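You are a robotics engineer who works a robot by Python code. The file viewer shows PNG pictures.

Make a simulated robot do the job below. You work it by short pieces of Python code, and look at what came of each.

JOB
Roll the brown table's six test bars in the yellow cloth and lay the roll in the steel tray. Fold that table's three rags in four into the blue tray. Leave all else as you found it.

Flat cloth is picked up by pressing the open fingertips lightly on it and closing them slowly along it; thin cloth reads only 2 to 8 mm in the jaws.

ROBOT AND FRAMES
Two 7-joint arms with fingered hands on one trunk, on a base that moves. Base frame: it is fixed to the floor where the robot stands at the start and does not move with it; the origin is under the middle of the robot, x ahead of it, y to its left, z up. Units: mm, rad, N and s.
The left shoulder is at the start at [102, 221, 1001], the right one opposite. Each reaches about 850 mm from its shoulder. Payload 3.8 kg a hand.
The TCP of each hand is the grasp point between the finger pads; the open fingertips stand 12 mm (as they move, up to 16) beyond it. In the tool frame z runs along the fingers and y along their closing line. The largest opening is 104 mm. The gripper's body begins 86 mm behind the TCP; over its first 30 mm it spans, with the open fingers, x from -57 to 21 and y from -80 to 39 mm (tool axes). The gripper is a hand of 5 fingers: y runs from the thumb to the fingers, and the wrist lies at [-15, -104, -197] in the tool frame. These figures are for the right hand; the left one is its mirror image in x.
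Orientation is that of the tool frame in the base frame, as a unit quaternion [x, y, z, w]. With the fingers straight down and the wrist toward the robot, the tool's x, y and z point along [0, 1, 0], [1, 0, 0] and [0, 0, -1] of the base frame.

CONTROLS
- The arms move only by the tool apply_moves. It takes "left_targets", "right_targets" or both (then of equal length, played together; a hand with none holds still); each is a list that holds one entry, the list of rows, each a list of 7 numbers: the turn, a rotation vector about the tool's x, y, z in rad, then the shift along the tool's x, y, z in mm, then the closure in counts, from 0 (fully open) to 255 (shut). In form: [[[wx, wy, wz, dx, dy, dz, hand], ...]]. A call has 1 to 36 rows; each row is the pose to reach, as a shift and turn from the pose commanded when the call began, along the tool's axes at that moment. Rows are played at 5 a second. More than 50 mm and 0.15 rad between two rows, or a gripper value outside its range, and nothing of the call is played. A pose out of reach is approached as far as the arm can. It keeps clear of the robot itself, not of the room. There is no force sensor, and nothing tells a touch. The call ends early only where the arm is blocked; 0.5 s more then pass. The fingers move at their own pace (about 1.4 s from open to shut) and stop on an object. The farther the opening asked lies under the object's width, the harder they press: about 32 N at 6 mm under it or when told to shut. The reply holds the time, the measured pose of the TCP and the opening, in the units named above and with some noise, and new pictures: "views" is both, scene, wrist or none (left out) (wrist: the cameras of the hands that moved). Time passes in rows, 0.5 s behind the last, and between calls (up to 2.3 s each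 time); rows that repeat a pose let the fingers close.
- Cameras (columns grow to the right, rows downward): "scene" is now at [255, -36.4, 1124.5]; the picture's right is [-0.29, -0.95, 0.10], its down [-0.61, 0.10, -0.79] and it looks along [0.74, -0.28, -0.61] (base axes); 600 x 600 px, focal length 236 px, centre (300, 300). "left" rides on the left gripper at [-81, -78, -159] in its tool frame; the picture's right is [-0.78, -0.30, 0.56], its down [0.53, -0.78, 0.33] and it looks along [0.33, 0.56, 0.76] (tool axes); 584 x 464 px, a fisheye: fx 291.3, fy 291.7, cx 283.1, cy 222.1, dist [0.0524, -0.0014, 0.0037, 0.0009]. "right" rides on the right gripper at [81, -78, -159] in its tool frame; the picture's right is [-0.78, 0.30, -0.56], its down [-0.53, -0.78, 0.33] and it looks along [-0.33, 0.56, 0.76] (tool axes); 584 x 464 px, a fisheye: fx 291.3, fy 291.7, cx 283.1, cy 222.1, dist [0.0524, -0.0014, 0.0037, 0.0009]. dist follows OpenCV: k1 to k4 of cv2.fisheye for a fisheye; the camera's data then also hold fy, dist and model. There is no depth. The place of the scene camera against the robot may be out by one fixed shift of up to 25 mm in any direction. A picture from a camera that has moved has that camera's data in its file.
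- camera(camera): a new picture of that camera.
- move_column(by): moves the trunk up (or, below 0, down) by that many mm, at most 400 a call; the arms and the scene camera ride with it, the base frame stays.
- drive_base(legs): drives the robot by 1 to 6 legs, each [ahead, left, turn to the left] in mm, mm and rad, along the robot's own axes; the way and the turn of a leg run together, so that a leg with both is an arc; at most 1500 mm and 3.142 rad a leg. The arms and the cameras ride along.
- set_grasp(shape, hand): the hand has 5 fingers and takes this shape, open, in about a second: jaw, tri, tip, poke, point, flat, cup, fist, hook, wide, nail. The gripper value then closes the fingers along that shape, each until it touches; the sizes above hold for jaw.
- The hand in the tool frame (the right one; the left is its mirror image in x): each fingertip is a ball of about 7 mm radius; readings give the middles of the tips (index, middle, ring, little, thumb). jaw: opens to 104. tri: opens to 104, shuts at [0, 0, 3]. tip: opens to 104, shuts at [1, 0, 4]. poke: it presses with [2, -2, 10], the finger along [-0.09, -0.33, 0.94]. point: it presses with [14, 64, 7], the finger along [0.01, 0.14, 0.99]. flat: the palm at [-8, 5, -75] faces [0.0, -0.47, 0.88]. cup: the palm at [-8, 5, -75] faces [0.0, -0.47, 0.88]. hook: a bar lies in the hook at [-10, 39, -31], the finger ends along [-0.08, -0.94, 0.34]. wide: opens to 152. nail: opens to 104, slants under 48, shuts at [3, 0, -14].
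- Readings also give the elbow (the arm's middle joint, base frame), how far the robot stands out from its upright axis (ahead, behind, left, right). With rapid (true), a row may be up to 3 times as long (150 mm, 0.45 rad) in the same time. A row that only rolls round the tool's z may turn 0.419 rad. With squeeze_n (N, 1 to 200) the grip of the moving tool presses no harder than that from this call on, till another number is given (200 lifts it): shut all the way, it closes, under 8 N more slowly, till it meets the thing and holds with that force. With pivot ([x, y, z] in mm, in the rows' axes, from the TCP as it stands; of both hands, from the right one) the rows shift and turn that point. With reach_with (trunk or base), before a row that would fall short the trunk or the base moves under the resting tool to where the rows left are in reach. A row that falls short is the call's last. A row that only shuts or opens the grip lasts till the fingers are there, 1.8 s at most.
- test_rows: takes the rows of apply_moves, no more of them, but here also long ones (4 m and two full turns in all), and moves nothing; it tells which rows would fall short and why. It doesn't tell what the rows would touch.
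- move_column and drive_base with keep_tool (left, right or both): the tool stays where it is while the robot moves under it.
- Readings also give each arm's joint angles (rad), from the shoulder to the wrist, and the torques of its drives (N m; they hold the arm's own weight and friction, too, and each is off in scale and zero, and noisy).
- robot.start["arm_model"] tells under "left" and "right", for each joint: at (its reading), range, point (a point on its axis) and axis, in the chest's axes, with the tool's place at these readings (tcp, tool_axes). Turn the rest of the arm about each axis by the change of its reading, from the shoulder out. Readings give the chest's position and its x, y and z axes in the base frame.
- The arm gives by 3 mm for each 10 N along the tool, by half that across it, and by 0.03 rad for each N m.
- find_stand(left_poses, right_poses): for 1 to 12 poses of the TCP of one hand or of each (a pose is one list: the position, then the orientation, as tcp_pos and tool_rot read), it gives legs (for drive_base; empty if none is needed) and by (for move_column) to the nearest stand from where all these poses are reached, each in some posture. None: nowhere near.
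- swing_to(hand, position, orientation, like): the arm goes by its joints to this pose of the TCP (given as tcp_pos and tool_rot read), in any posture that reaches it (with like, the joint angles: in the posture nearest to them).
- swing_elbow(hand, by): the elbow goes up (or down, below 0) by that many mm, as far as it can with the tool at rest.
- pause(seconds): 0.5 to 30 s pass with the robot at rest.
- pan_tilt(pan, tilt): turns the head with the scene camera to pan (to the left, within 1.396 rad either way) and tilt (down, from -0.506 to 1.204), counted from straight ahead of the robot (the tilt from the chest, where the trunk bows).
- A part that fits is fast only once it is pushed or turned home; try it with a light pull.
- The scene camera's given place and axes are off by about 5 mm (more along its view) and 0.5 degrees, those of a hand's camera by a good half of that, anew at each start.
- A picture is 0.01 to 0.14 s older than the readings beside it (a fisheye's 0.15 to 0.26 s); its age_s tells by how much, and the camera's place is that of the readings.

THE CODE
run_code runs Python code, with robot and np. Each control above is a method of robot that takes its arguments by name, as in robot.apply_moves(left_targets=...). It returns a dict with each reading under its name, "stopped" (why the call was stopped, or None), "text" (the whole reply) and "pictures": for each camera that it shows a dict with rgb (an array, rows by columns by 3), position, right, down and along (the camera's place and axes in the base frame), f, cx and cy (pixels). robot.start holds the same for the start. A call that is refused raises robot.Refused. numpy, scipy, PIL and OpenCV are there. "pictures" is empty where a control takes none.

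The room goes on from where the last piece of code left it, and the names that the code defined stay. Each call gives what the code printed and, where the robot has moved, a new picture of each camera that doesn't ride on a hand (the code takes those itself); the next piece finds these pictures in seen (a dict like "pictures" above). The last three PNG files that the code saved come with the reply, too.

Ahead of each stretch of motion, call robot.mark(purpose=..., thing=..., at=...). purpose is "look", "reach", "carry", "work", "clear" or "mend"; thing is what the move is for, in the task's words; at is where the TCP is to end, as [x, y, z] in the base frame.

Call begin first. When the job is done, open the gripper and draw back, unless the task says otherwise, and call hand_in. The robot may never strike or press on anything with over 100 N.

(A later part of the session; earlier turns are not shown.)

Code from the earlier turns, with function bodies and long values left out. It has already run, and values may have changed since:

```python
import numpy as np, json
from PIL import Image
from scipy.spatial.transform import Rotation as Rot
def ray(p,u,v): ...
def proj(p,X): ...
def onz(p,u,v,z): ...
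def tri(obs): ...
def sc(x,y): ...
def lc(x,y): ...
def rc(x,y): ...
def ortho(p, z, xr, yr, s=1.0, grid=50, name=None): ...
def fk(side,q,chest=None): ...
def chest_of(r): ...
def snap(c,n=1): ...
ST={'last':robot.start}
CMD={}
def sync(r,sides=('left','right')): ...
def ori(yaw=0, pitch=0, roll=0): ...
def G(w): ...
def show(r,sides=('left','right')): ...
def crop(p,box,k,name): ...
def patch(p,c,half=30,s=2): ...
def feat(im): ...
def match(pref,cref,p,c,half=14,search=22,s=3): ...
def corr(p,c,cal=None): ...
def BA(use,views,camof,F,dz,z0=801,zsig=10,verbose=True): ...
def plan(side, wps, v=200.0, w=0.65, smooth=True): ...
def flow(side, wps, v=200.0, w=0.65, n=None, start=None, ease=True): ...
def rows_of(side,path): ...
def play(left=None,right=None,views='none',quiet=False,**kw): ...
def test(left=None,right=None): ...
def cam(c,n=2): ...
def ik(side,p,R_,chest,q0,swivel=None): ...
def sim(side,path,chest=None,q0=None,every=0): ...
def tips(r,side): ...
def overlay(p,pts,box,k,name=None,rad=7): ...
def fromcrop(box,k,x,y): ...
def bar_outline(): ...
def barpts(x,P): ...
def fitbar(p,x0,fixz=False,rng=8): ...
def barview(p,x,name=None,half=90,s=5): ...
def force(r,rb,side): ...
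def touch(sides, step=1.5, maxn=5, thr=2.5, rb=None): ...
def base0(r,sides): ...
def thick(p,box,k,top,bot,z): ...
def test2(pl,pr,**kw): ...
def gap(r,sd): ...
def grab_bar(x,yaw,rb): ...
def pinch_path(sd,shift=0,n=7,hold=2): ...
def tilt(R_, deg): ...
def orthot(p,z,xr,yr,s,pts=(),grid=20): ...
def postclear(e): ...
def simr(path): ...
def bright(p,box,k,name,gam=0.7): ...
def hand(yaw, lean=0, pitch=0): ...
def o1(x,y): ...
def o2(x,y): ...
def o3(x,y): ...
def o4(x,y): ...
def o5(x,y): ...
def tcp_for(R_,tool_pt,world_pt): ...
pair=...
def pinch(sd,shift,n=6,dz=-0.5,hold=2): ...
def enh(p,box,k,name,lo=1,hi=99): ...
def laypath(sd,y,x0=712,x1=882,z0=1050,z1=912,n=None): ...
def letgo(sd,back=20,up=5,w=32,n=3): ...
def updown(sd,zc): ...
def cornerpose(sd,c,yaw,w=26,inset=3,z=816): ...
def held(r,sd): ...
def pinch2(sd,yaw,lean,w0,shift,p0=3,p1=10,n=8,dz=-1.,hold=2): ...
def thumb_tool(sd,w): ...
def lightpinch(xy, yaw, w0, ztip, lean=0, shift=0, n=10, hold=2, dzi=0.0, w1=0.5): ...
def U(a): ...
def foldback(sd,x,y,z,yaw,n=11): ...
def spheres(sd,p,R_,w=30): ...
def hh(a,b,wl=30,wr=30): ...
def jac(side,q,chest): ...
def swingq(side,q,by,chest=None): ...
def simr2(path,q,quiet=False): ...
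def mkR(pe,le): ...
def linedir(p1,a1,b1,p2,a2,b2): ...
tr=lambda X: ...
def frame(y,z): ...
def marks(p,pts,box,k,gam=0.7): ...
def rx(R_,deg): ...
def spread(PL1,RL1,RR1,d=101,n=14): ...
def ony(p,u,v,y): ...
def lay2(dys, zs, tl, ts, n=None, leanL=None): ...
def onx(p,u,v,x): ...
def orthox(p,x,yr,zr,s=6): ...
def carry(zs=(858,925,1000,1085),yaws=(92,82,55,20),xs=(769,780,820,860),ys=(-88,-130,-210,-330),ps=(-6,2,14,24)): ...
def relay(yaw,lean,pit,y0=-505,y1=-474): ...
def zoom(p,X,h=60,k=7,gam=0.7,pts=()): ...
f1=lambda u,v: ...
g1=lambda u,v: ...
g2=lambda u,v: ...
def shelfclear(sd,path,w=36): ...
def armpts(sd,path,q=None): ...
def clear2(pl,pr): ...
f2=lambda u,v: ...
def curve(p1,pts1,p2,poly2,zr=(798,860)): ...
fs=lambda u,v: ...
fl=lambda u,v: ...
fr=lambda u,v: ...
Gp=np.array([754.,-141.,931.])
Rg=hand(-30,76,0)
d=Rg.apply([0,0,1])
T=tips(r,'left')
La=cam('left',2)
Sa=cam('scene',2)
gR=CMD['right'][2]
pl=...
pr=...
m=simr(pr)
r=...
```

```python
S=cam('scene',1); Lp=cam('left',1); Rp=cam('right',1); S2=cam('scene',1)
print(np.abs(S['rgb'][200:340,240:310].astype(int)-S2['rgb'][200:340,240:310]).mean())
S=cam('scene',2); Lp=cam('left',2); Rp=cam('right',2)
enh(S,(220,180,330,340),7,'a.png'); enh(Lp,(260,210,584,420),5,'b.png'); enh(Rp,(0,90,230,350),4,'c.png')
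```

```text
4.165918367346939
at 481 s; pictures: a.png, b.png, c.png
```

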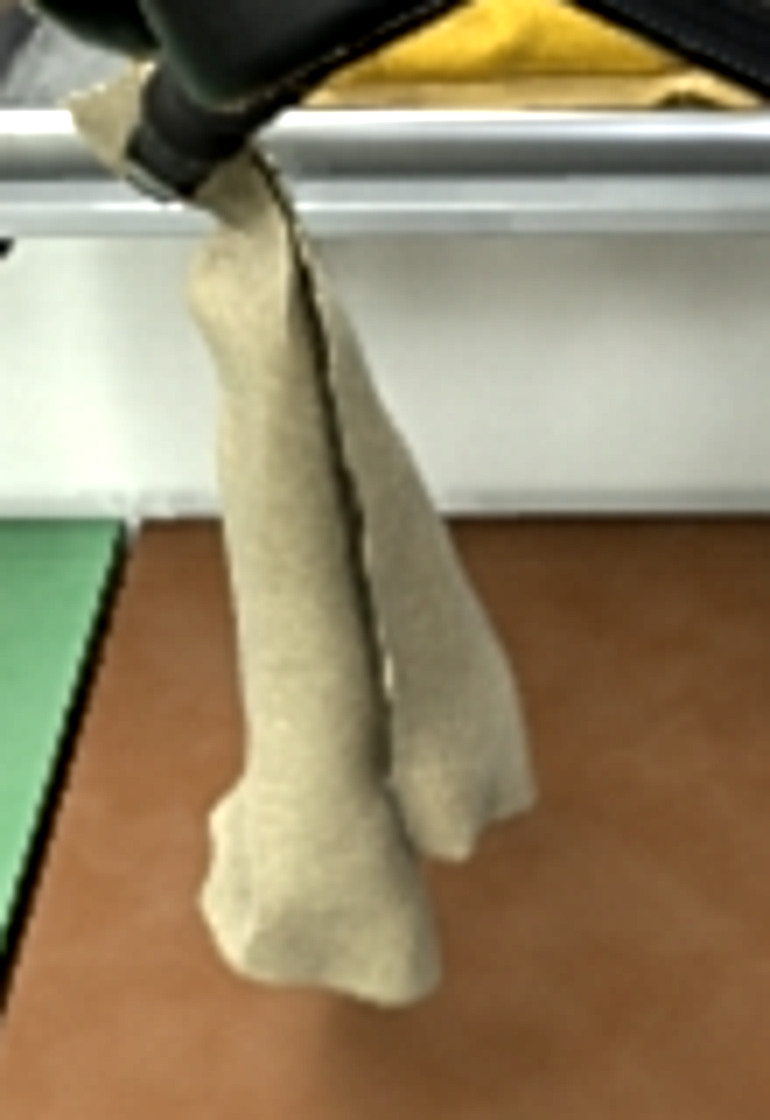

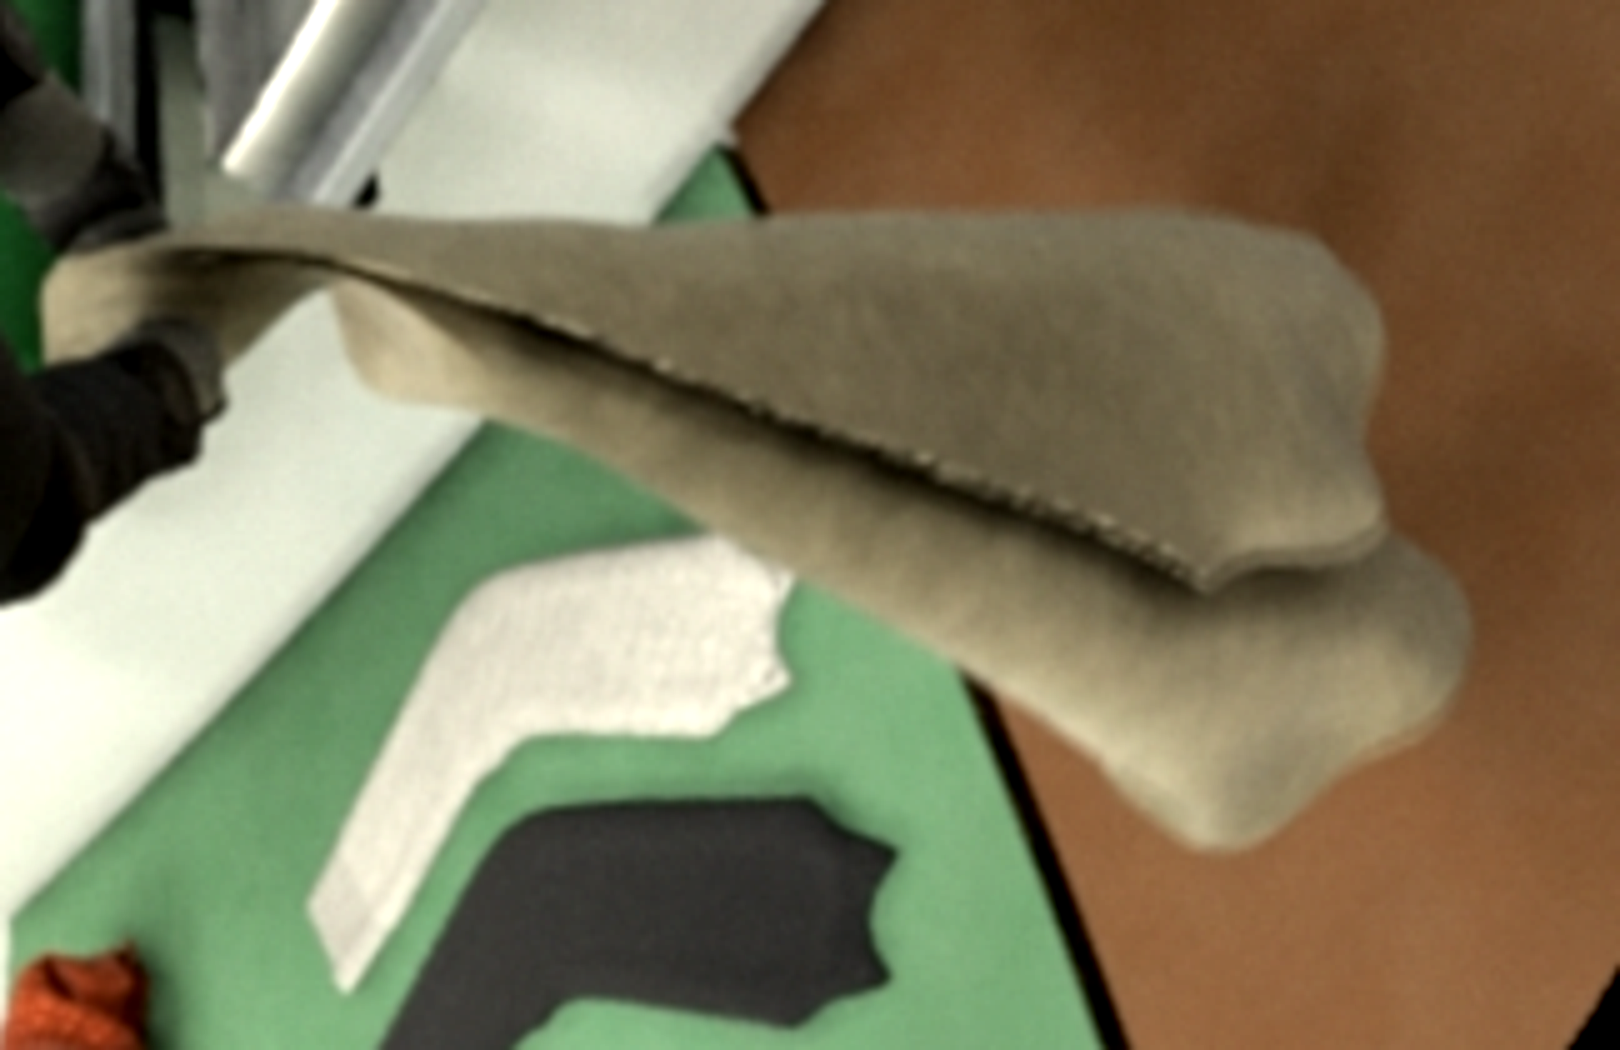

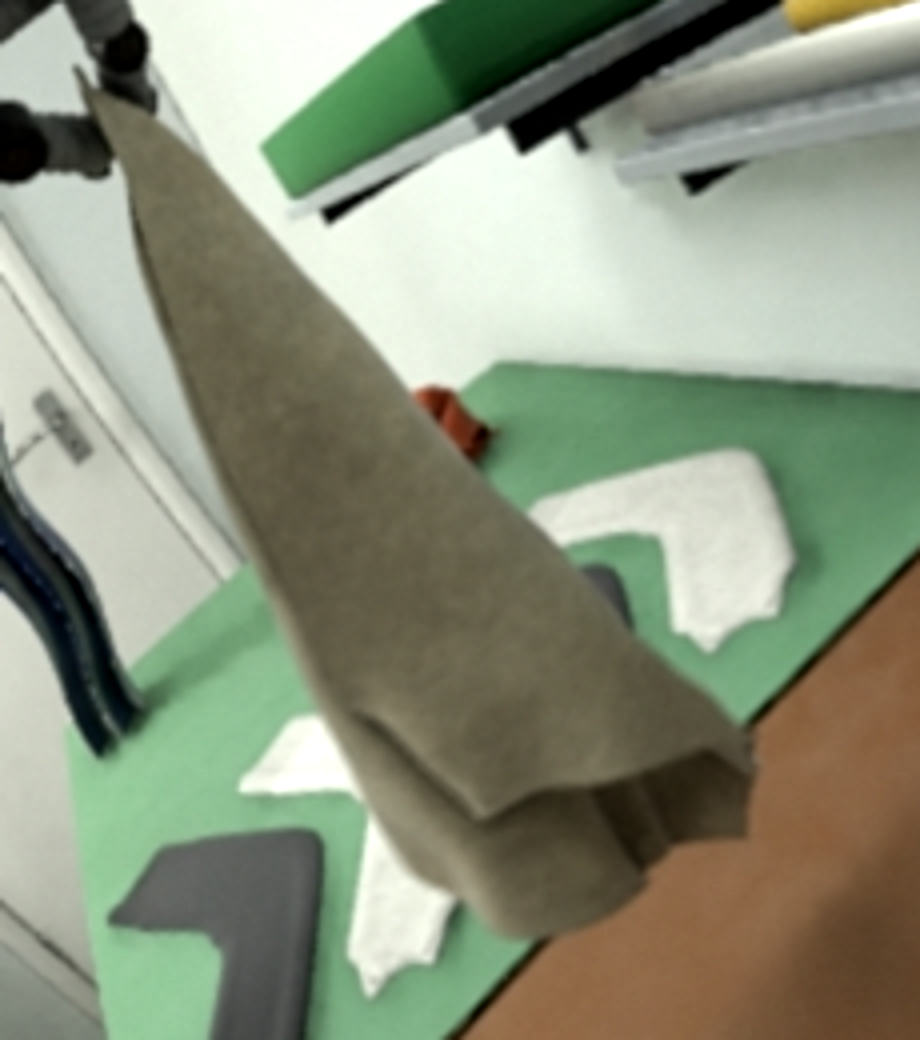

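```python
fs=lambda u,v:(S,220+u/7-.5,180+v/7-.5); fl=lambda u,v:(Lp,260+u/5-.5,210+v/5-.5); fr=lambda u,v:(Rp,u/4-.5,90+v/4-.5)
for k,o in dict(corner_a=[fl(1205,588),fs(392,780)],corner_b=[fl(1205,588),fr(355,708)],corner_c=[fl(1205,588),fr(485,818)],next_=[fl(1380,530),fs(455,858)],next2=[fl(1380,530),fr(600,785)],next3=[fl(1380,530),fr(485,818)],far=[fl(1380,330),fs(530,800),fr(745,765)],col=[fl(1465,640),fs(400,1003),fr(545,935)]).items(): print(k,*tri(o))
edge=curve(Lp,[fl(*a)[1:] for a in((1205,588),(1100,520),(920,458),(660,365),(400,280))],S,[fs(*a)[1:] for a in((392,780),(388,690),(365,550),(335,430),(320,320),(290,220))],zr=(900,1180)); print(edge)
Image.fromarray(marks(Rp,edge,(0,90,230,350),4)).save('c.png')
```

```text
corner_a [ 704.18 -135.32 1016.64] [1.2, 1.2]
corner_b [ 705.87 -133.19 1014.27] [0.1, 0.1]
corner_c [ 720.62 -114.1   958.43] [9.7, 9.7]
next_ [ 708.04 -151.7   980.07] [0.0, 0.0]
next2 [ 734.29 -138.27  941.25] [10.2, 10.2]
next3 [ 711.42 -149.23  971.4 ] [0.0, 0.0]
far [ 769.41 -168.11  934.77] [12.2, 7.2, 6.1]
col [ 700.85 -134.78  920.96] [2.8, 2.6, 1.1]
[[ 702.4  -136.47 1022.25]
 [ 712.02 -136.09 1043.25]
 [ 718.3  -133.35 1078.  ]
 [ 729.24 -127.58 1116.5 ]
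 [ 736.35 -123.   1152.  ]]
at 481 s; pictures: c.png
```

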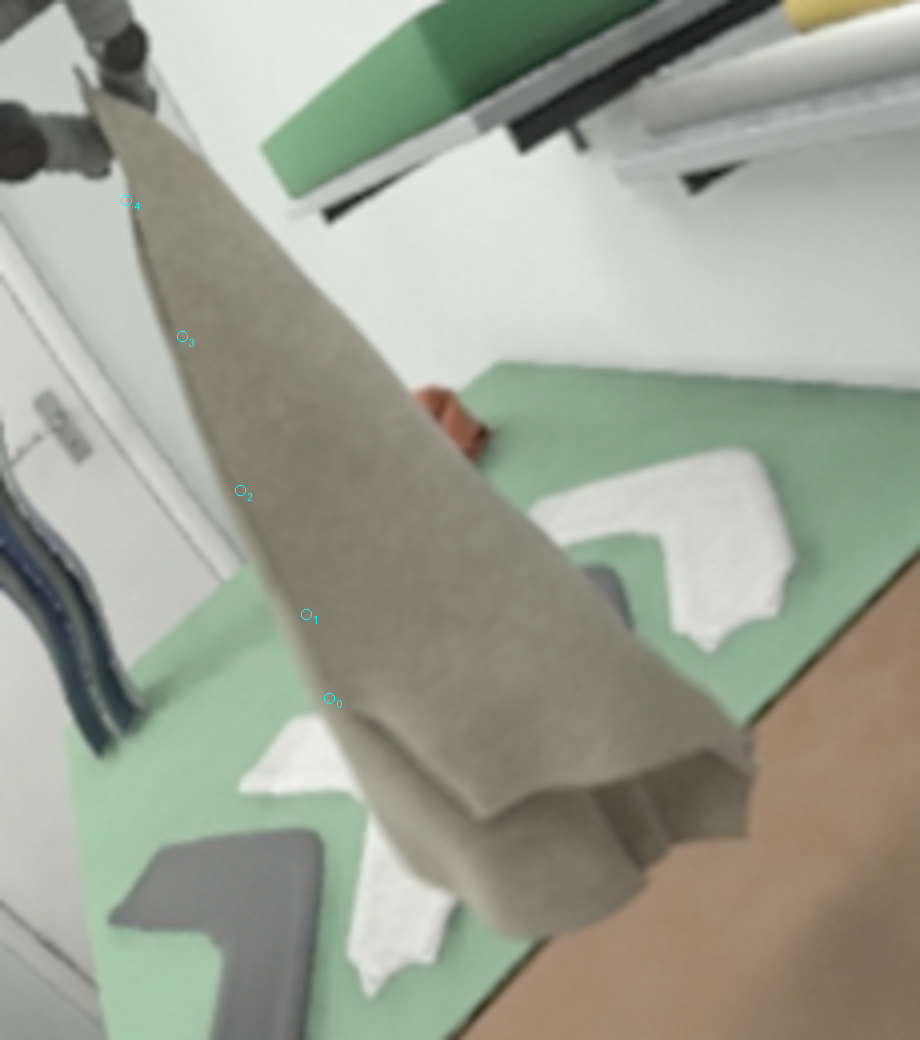

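```python
c2,e=tri([fl(1378,532),fs(457,858),fr(485,818)]); print(c2,e)
b1=curve(Rp,[fr(*a)[1:] for a in((485,818),(510,803),(545,791),(600,784),(650,768),(700,750))],Lp,[fl(*a)[1:] for a in((1378,532),(1378,495),(1362,445),(1368,400),(1384,345),(1370,295),(1310,235))],zr=(900,1010)); print(b1)
b2=curve(Rp,[fr(*a)[1:] for a in((485,818),(510,803),(545,791),(600,784),(650,768),(700,750))],S,[fs(*a)[1:] for a in((457,858),(470,850),(478,826),(500,815),(530,805),(535,780))],zr=(900,1010)); print(b2)
s1=curve(Rp,[fr(*a)[1:] for a in((485,818),(450,785),(415,752),(385,722),(355,708))],Lp,[fl(*a)[1:] for a in((1378,532),(1350,556),(1300,565),(1245,565),(1205,588))],zr=(940,1040)); print(s1)
```

```text
[ 711.53 -150.98  973.8 ] [1.9, 2.0, 1.3]
[[ 711.4  -148.52  971.  ]
 [ 719.12 -153.11  971.25]
 [ 728.51 -154.22  966.75]
 [ 740.19 -164.77  962.  ]
 [ 753.16 -169.09  956.75]
 [ 768.29 -166.37  947.25]]
[[ 711.28 -152.73  973.25]
 [ 718.97 -155.88  972.75]
 [ 728.31 -156.46  968.  ]
 [ 741.29 -156.37  957.  ]
 [ 752.37 -173.51  959.5 ]
 [ 766.43 -174.44  952.5 ]]
[[ 711.4  -148.52  971.  ]
 [ 710.83 -139.59  981.25]
 [ 709.91 -137.51  994.75]
 [ 709.39 -132.86 1005.25]
 [ 705.79 -133.93 1014.5 ]]
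at 481 s; pictures: none, as the robot has not moved
```

```python
PL0,RL0,gL=CMD['left']; PLm=np.array(ST['last']['left_tcp_pos'])
G0=np.array([726.,-146.,983.])
def offer(P1,psi,dyaw=0,n=12,back=62):
    Rz=Rot.from_euler('z',psi,degrees=True); Gp=P1+Rz.apply(G0-PLm)+[1,0,0]
    Rg=hand(-96+psi+dyaw,-72,12); d=Rg.apply([0,0,1])
    ss=(1-np.cos(np.linspace(0,np.pi,n+1)[1:]))/2
    pl=[(PL0+(P1-PL0)*s,Rot.from_euler('z',psi*s,degrees=True)*RL0,gL) for s in ss]
    pre=Gp-back*d
    pr=flow('right',[dict(p=[(CMD['right'][0][0]+pre[0])/2-25,min(-300,pre[1]-70),(1000+pre[2])/2],R=hand(-25,-50,10),t=1.2),dict(p=pre,R=Rg,g=G(40),t=1.2)],n=n)
    return pl,pr,Gp,Rg
for P1,psi in(((800,-150,1150),20),((800,-150,1130),35),((810,-100,1130),45),((810,-190,1130),25)):
    pl,pr,Gp,Rg=offer(np.array(P1,float),psi,8); print(P1,psi,Gp); sim('left',pl); sim('right',pr+[(Gp,Rg,0)]); print(clear2(pl,pr))
```

```text
(800, -150, 1150) 20 [ 799.49 -204.61  955.4 ]
left end elbow [ 529.14   28.77 1182.76] wrist [ 651.32 -263.59 1272.51] q [1.45, -0.16, -1.25, 1.37, 0.07, -1.97, 0.87] worst 0.1 min-y elbow [ 529.14   28.77 1182.76]
right end elbow [ 268.43 -286.51  957.14] wrist [ 592.69 -276.27  901.12] q [-0.18, -0.4, 0.12, 1.79, 2.86, -0.26, -1.68] worst 93.4 min-y elbow [ 361.87 -480.16  949.97]
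([194, 179, 162, 146, 134, 127, 133, 146, 165, 182, 179, 174], -596)
(800, -150, 1130) 35 [ 813.67 -203.14  935.4 ]
left end elbow [ 526.77   -9.79 1248.1 ] wrist [ 685.73 -298.17 1252.51] q [1.72, -0.29, -1.58, 1.07, 0.54, -2.0, 1.23] worst 0.1 min-y elbow [ 526.77   -9.79 1248.1 ]
right end elbow [ 280.57 -283.47  955.91] wrist [ 601.17 -254.88  886.71] q [-0.14, -0.4, 0.1, 1.69, 2.86, -0.28, -1.66] worst 23.0 min-y elbow [ 364.58 -481.11  950.64]
([196, 181, 164, 146, 133, 127, 137, 154, 174, 189, 197, 196], -598)
(810, -100, 1130) 45 [ 832.71 -150.13  935.4 ]
left end elbow [ 526.32   -2.06 1265.52] wrist [ 723.17 -265.75 1252.51] q [1.79, -0.26, -1.71, 0.97, 0.71, -2.01, 1.31] worst 0.1 min-y elbow [ 526.32   -2.06 1265.52]
right end elbow [ 307.11 -276.43  955.42] wrist [ 623.45 -214.14  888.8 ] q [-0.04, -0.4, 0.05, 1.57, 2.83, -0.26, -1.64] worst 0.1 min-y elbow [ 366.94 -481.24  951.01]
([197, 183, 166, 149, 138, 135, 149, 166, 185, 193, 199, 196], -599)
(810, -190, 1130) 25 [ 814.25 -244.54  935.4 ]
left end elbow [ 520.26  -30.67 1188.88] wrist [ 671.74 -316.09 1252.5 ] q [1.46, -0.37, -1.28, 1.07, 0.03, -1.94, 0.94] worst 0.1 min-y elbow [ 520.26  -30.67 1188.88]
right end elbow [ 281.29 -285.89  954.87] wrist [ 602.78 -289.    883.99] q [-0.13, -0.4, 0.2, 1.72, 2.86, -0.29, -1.65] worst 51.1 min-y elbow [ 364.38 -482.48  951.09]
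([199, 188, 173, 158, 145, 137, 140, 151, 167, 188, 186, 186], -602)
at 481 s; pictures: none, as the robot has not moved
```

```python
pl,pr,Gp,Rg=offer(np.array([810.,-100,1130]),45,8); print(Rg.as_matrix(),Gp+Rg.apply([-15,-104,-197]))
r=ST['last']; t,T,pts,axs=fk('right',r['right_joint angles'],chest_of(r)); print(pts, CMD['right'][0]+CMD['right'][1].apply([-15,-104,-197]))
```

```text
[[-0.14  0.7   0.7 ]
 [-0.04 -0.71  0.7 ]
 [ 0.99  0.07  0.12]] [ 623.96 -214.19  888.78]
[[ 313.7  -319.89 1226.38]
 [ 327.43 -387.51 1226.37]
 [ 338.9  -418.12 1145.07]
 [ 394.29 -494.47  961.31]
 [ 500.16 -515.31  977.01]
 [ 704.13 -535.75 1064.69]
 [ 731.5  -490.65 1048.84]] [ 704.17 -534.1  1066.78]
at 481 s; pictures: none, as the robot has not moved
```

```python
R0=Rot.from_matrix(np.array([[0,1,0],[1,0,0],[0,0,-1]],float).T)
def params(R_):
    from scipy.optimize import least_squares
    return min((least_squares(lambda a:(hand(*a).inv()*R_).as_rotvec(),x0) for x0 in([0,0,0],[60,0,0],[-60,0,0])),key=lambda s:s.cost).x.round(1)
print(params(CMD['left'][1]),params(CMD['right'][1]))
def offer(P1,psi,dyaw=0,dl=0,n=12,back=62):
    Rz=Rot.from_euler('z',psi,degrees=True); Gp=P1+Rz.apply(G0-PLm)+[1,0,0]
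    Rg=hand(-96+psi+dyaw,-72,0); Rg=Rot.from_rotvec(Rg.apply([0,0,1])*np.radians(-10))*Rg; d=Rg.apply([0,0,1])
    ss=(1-np.cos(np.linspace(0,np.pi,n+1)[1:]))/2
    pl=[(PL0+(P1-PL0)*s,Rot.from_euler('z',psi*s,degrees=True)*RL0,gL) for s in ss]
    pre=Gp-back*d
    pr=flow('right',[dict(p=[(CMD['right'][0][0]+pre[0])/2-15,min(-290,pre[1]-60),(1000+pre[2])/2],R=hand(-15,-62,10),t=1.2),dict(p=pre,R=Rg,g=G(40),t=1.2)],n=n)
    return pl,pr,Gp,Rg
for P1,psi in(((800,-120,1150),15),((800,-130,1140),25),((810,-100,1140),35)):
    pl,pr,Gp,Rg=offer(np.array(P1,float),psi,12); print(P1,psi,Gp,Rg.apply([0,1,0])); sim('left',pl); sim('right',pr+[(Gp,Rg,0)]); print(clear2(pl,pr))
```

```text
[  2.5 -28.   26.2] [ 30.3 -57.7  20.3]
(800, -120, 1150) 15 [ 794.73 -174.27  955.4 ] [ 0.4  -0.9   0.17]
left end elbow [ 526.83   71.81 1172.94] wrist [ 642.   -220.21 1272.52] q [1.42, -0.01, -1.23, 1.55, 0.09, -1.92, 0.82] worst 0.2 min-y elbow [ 526.83   71.81 1172.94]
right end elbow [ 270.21 -275.88  960.98] wrist [ 574.14 -151.6   985.1 ] q [-0.17, -0.4, -0.3, 1.86, -1.58, -0.69, 2.38] worst 0.1 min-y elbow [ 368.08 -486.59  953.06]
([188, 166, 142, 117, 93, 73, 65, 68, 82, 100, 91, 84], -593)
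(800, -130, 1140) 25 [ 804.25 -184.54  945.4 ] [ 0.55 -0.82  0.17]
left end elbow [ 531.47   39.4  1198.12] wrist [ 661.78 -256.12 1262.51] q [1.51, -0.12, -1.34, 1.36, 0.18, -2.01, 0.98] worst 0.1 min-y elbow [ 531.47   39.4  1198.12]
right end elbow [ 263.68 -279.51  960.97] wrist [ 583.02 -200.63  975.2 ] q [-0.2, -0.4, -0.16, 1.92, -1.28, -0.41, 2.09] worst 0.2 min-y elbow [ 368.87 -485.97  952.96]
([187, 163, 137, 110, 84, 65, 63, 73, 90, 101, 103, 100], -592)
(810, -100, 1140) 35 [ 823.67 -153.14  945.4 ] [ 0.69 -0.71  0.17]
left end elbow [ 532.16   37.11 1245.37] wrist [ 695.76 -248.19 1262.51] q [1.7, -0.13, -1.53, 1.21, 0.48, -2.01, 1.18] worst 0.2 min-y elbow [ 532.16   37.11 1245.37]
right end elbow [ 287.2  -276.43  957.65] wrist [ 608.63 -207.31  975.08] q [-0.11, -0.4, -0.1, 1.86, -0.76, -0.3, 1.59] worst 0.1 min-y elbow [ 371.21 -486.46  953.5 ]
([188, 166, 140, 113, 88, 71, 73, 85, 102, 106, 114, 117], -593)
at 481 s; pictures: none, as the robot has not moved
```

```python
for P1,psi,dy in(((800,-130,1140),25,15),((815,-150,1140),25,20),((825,-150,1135),30,20)):
    pl,pr,Gp,Rg=offer(np.array(P1,float),psi,dy); pr2=pr+[((Gp+pr[-1][0])/2,Rg,G(40)),(Gp,Rg,G(40))]; print(P1,psi,Gp)
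    sim('left',pl); sim('right',pr2); test2(pl,pr2); print(shelfclear('left',pl,1),shelfclear('right',pr2,40))
```

```text
(800, -130, 1140) 25 [ 804.25 -184.54  945.4 ]
left end elbow [ 531.47   39.4  1198.12] wrist [ 661.78 -256.12 1262.51] q [1.51, -0.12, -1.34, 1.36, 0.18, -2.01, 0.98] worst 0.1 min-y elbow [ 531.47   39.4  1198.12]
right end elbow [ 262.48 -280.54  960.84] wrist [ 584.21 -212.09  975.1 ] q [-0.2, -0.4, -0.13, 1.94, -1.11, -0.35, 1.93] worst 0.1 min-y elbow [ 369.01 -485.92  952.96]
14 every row is in reach
104 85
(815, -150, 1140) 25 [ 819.25 -204.54  945.4 ]
left end elbow [ 527.55    7.33 1186.  ] wrist [ 676.77 -276.11 1262.51] q [1.46, -0.23, -1.26, 1.21, 0.04, -1.96, 0.91] worst 0.2 min-y elbow [ 527.55    7.33 1186.  ]
right end elbow [ 275.08 -281.51  957.69] wrist [ 602.45 -251.19  975.07] q [-0.16, -0.4, -0.01, 1.96, -0.46, -0.28, 1.31] worst 0.1 min-y elbow [ 370.7  -486.54  953.45]
14 every row is in reach
90 84
(825, -150, 1135) 30 [ 833.99 -204.04  940.4 ]
left end elbow [ 524.38  -15.65 1192.43] wrist [ 698.25 -287.65 1257.5 ] q [1.48, -0.31, -1.26, 1.04, 0.03, -1.95, 0.94] worst 0.1 min-y elbow [ 524.38  -15.65 1192.43]
right end elbow [ 293.35 -280.19  955.28] wrist [ 622.07 -269.37  970.04] q [-0.09, -0.4, 0.08, 1.91, 0.05, -0.3, 0.81] worst 0.1 min-y elbow [ 372.24 -486.7   953.75]
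14 every row is in reach
79 82
at 482 s; pictures: scene
```

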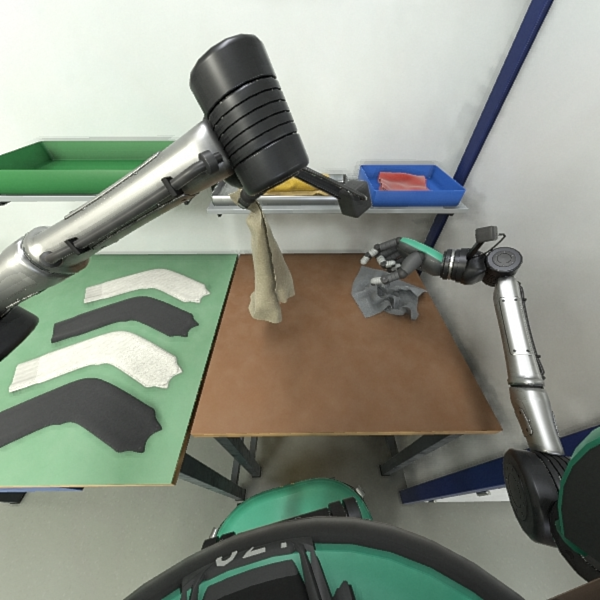

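```python
pl,pr,Gp,Rg=offer(np.array([822.,-148,1160]),30,16,n=14,back=66)
m=simr(pr); print(clear2(pl,pr),Gp,pr[-1][0])
if test2(pl,pr):
    robot.mark(purpose='reach',thing='cream rag, second corner',at=Gp.tolist())
    r=play(left=pl,right=pr); print(held(r,'left'))
    r=robot.pause(seconds=1.0); ST['last']=r
    S=cam('scene',2); Lp=cam('left',2); Rp=cam('right',2)
    Image.fromarray(marks(S,[Gp],(240,180,360,340),6,1)).save('a.png')
    Image.fromarray(np.hstack([marks(Lp,[Gp],(260,120,584,420),3,0.8),marks(Rp,[Gp],(80,80,380,380),3,0.8)])).save('b.png')
```

```text
post clearance of the elbow centre 144 at [ 375.19 -488.14  954.78] end elbow [ 241.83 -288.63  963.58] q [-0.28, -0.4, 0.01, 2.21, -0.12, -0.4, 0.99] err 0.2
([191, 172, 149, 125, 101, 80, 65, 66, 76, 90, 103, 105, 102, 98], -596) [ 830.99 -202.04  965.4 ] [ 782.91 -242.39  985.8 ]
14 every row is in reach
t 485.7 stopped None base [253.9, -176.7, 0.202] chest [244.6, -178.5, 1229.5] out [590.0, 360.0, 330.0, 340.0]
  left [ 822.8 -147.4 1159.4] err [ 0.8  0.6 -0.6] [-0.004, 0.002, 0.004] w 11.2 elbow [528.2, -6.2, 1233.9] q [1.642, -0.278, -1.396, 1.051, 0.297, -1.951, 1.023]
  right [ 784.1 -242.7  983.9] err [ 1.19 -0.31 -1.9 ] [-0.005, 0.001, -0.002] w 40.7 elbow [269.1, -410.1, 940.9] q [-0.246, 0.054, -0.169, 2.199, -0.644, -0.56, 1.857]
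15.5
at 488 s; pictures: scene, a.png, b.png
```

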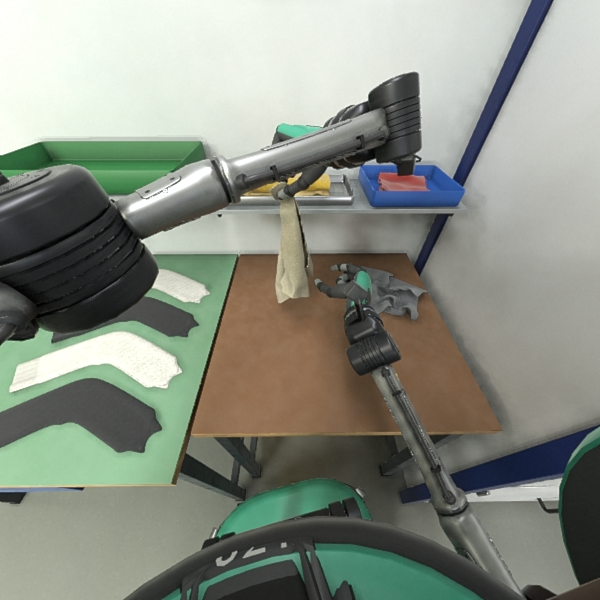

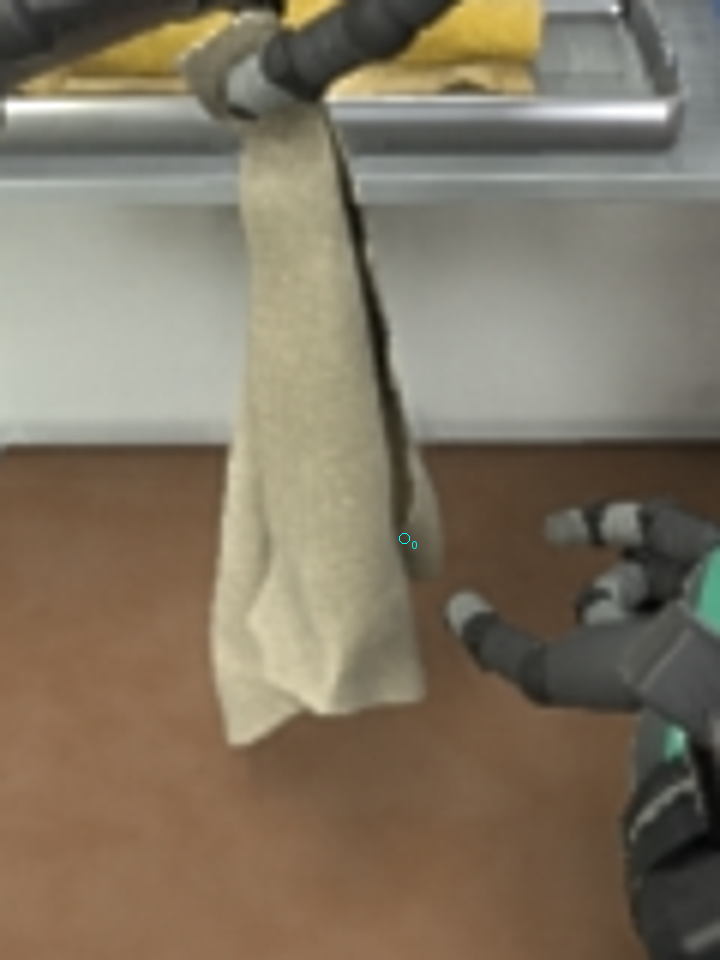

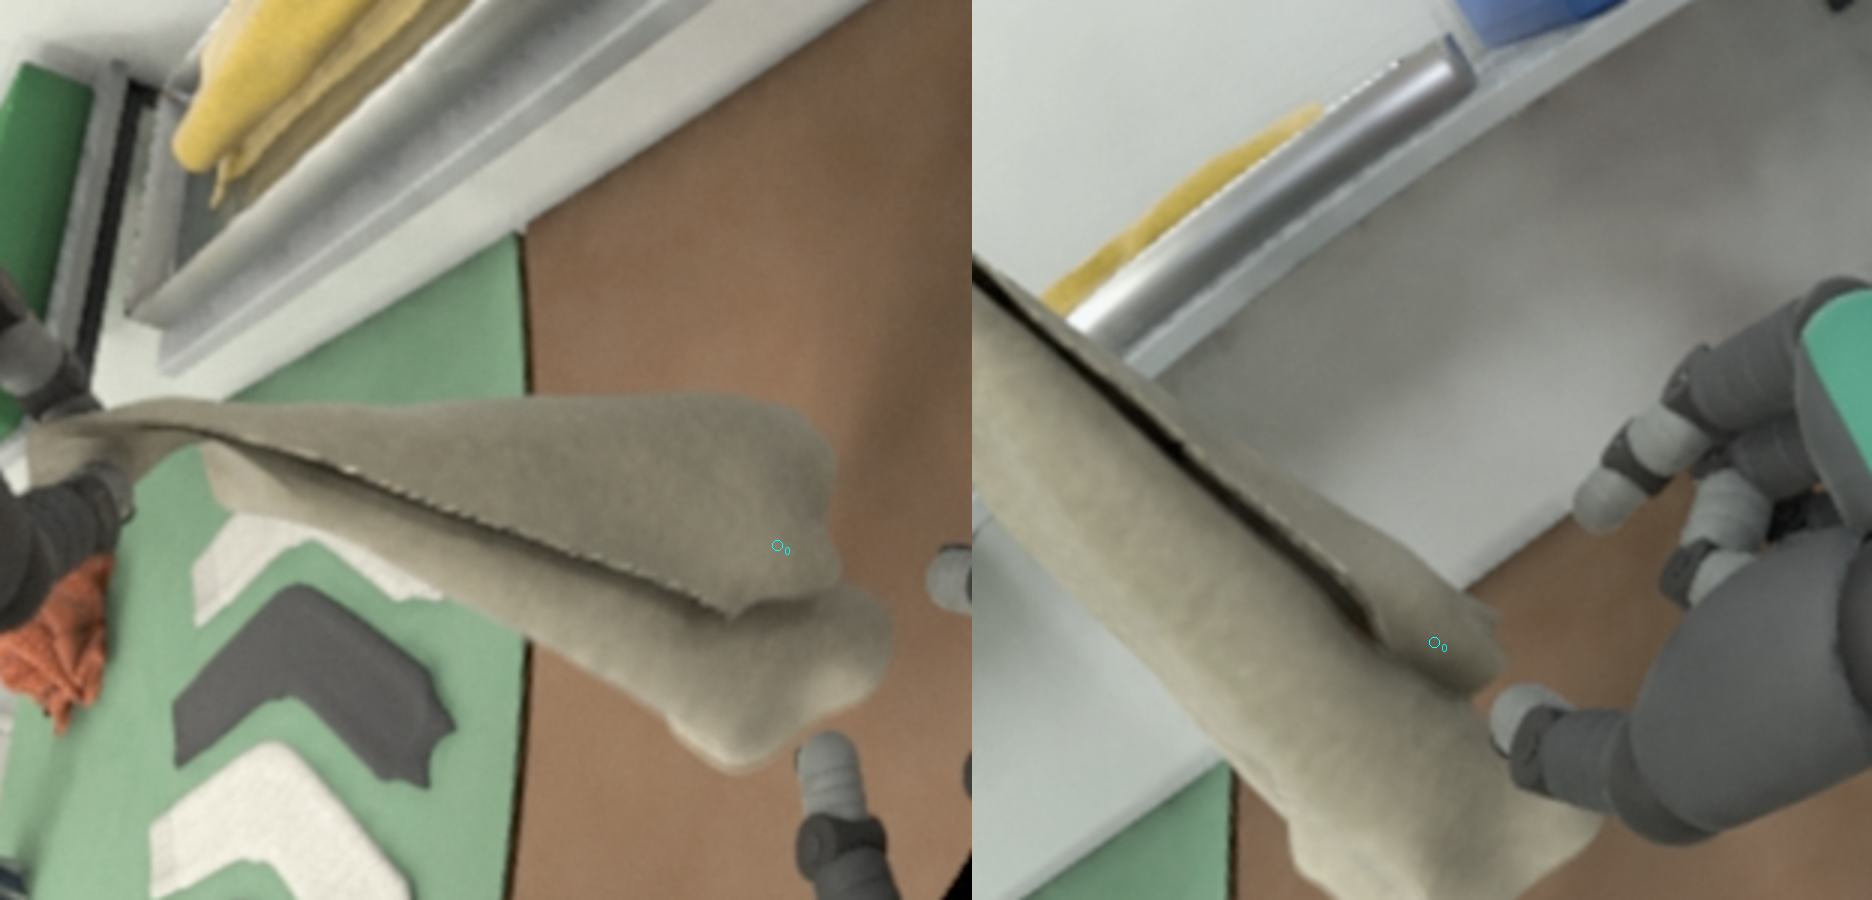

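```python
S=cam('scene',3); Lp=cam('left',3); Rp=cam('right',3)
enh(S,(280,230,340,310),14,'a.png'); enh(Lp,(440,240,584,390),7,'b.png'); enh(Rp,(150,220,310,380),7,'c.png')
```

```text
at 488 s; pictures: a.png, b.png, c.png
```

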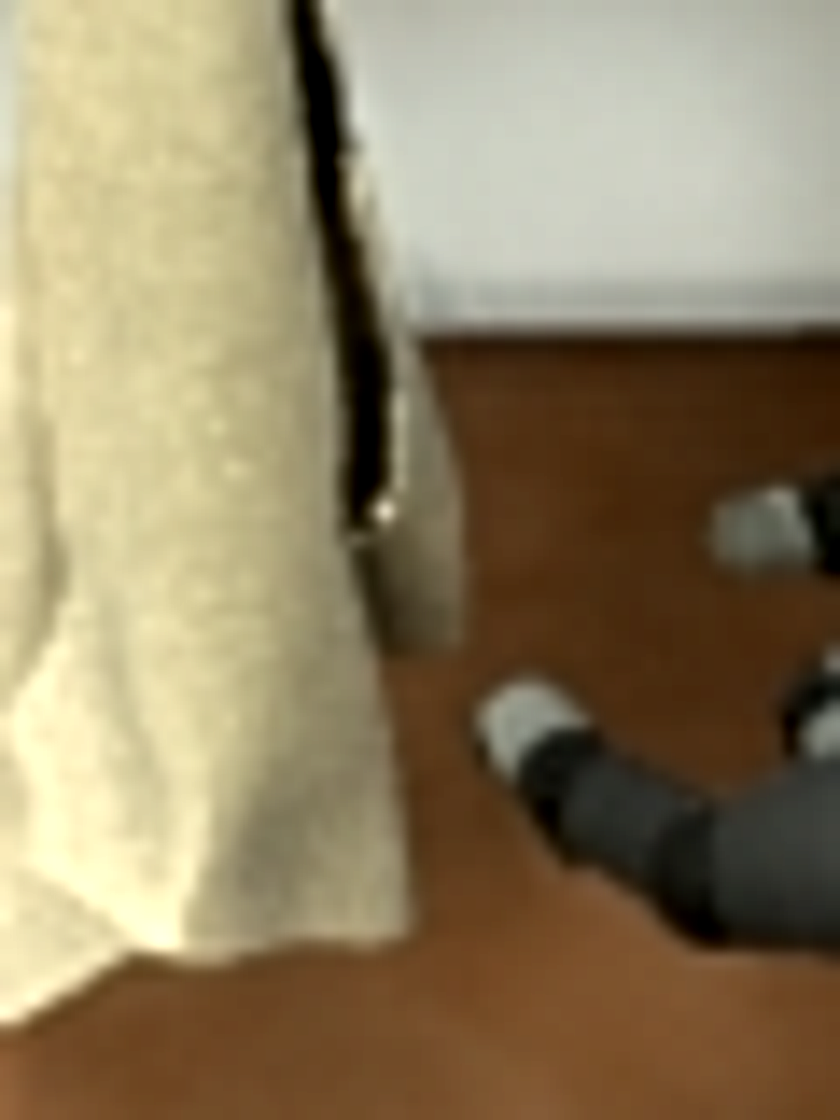

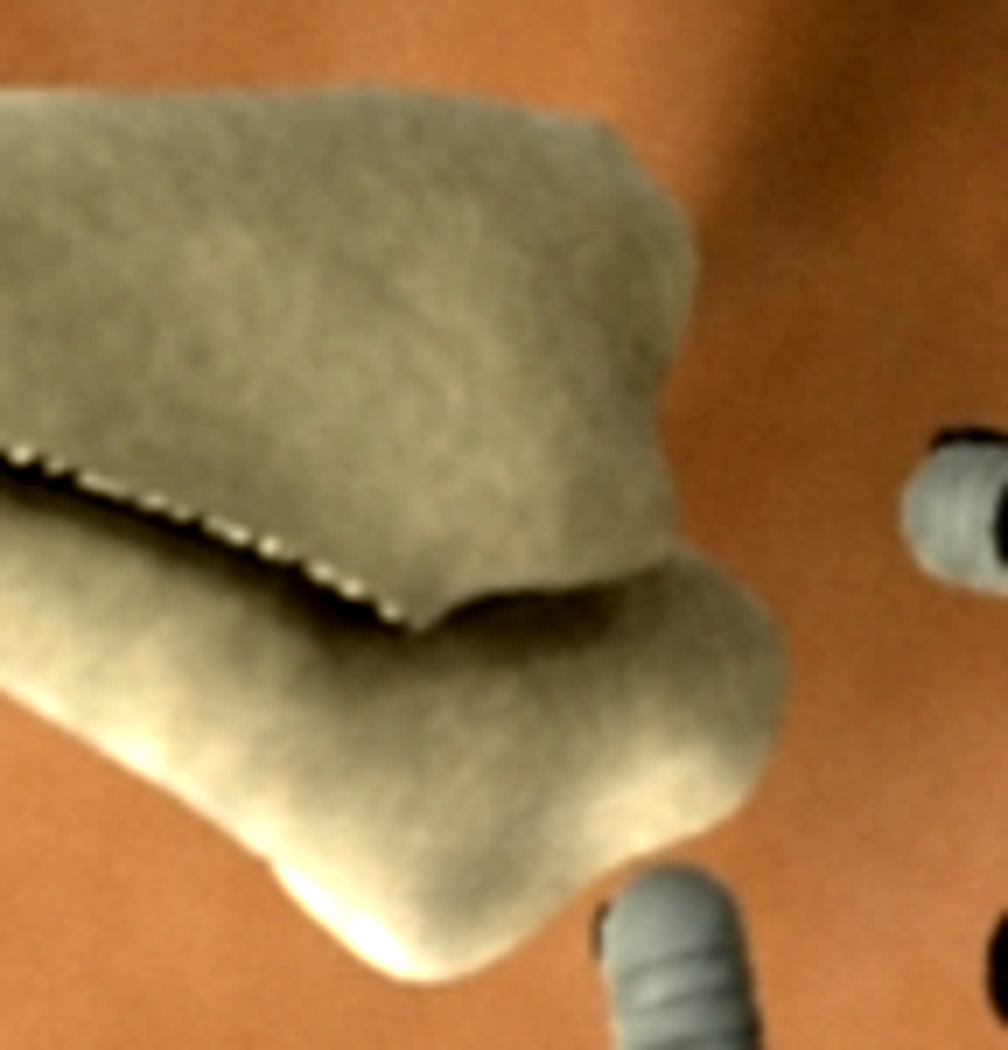

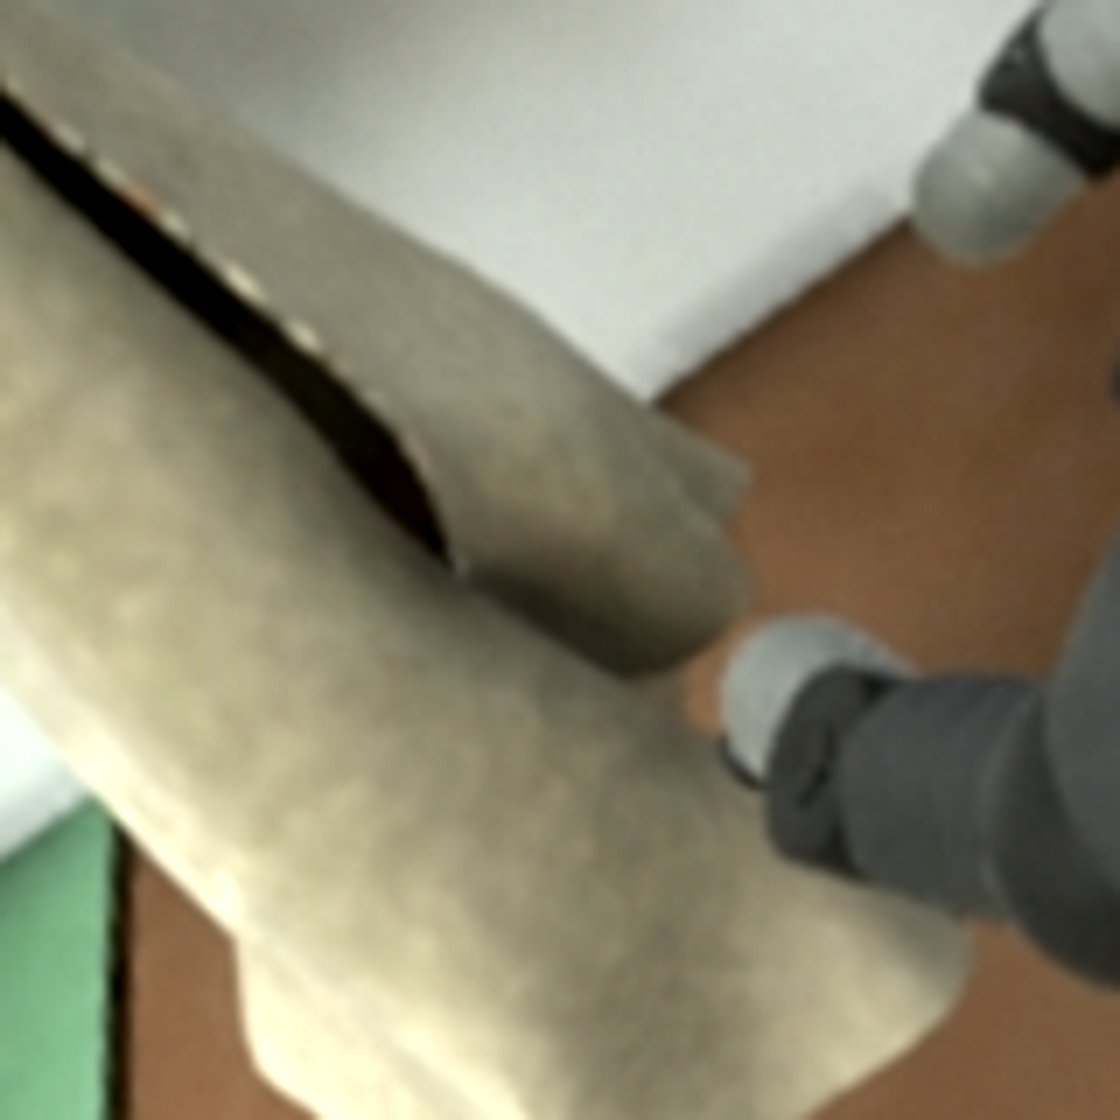

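```python
fs=lambda u,v:(S,280+u/14-.5,230+v/14-.5); fl=lambda u,v:(Lp,440+u/7-.5,240+v/7-.5); fr=lambda u,v:(Rp,150+u/7-.5,220+v/7-.5)
for k,o in dict(kink=[fl(415,630),fr(462,570),fs(362,540)],low=[fl(675,555),fr(630,678),fs(385,655)],low2=[fl(675,555),fr(745,600),fs(462,640)],colR=[fl(785,660),fr(965,960),fs(412,938)]).items(): print(k,*tri(o))
edge=curve(Rp,[fr(*a)[1:] for a in((462,570),(430,485),(400,425),(305,335),(240,275),(150,205),(10,80))],Lp,[fl(*a)[1:] for a in((415,630),(350,588),(270,547),(150,502),(20,452),(-400,300))],zr=(960,1120)); print(edge)
enh(Rp,(0,40,330,464),3,'c.png'); enh(S,(255,185,335,320),9,'a.png'); enh(Lp,(250,200,584,420),4,'b.png')
```

```text
kink [ 805.24 -195.67  988.38] [1.4, 2.1, 1.8]
low [ 817.09 -202.63  952.07] [7.8, 6.8, 2.4]
low2 [ 814.67 -214.12  957.56] [0.5, 2.6, 2.4]
colR [ 806.65 -204.58  894.73] [3.0, 3.1, 3.6]
[[ 805.88 -194.91  985.5 ]
 [ 804.19 -199.6   997.  ]
 [ 804.29 -201.74 1004.5 ]
 [ 808.27 -199.76 1016.75]
 [ 810.12 -198.49 1025.25]
 [ 811.99 -195.95 1036.  ]
 [ 814.66 -193.   1053.75]]
at 488 s; pictures: c.png, a.png, b.png
```

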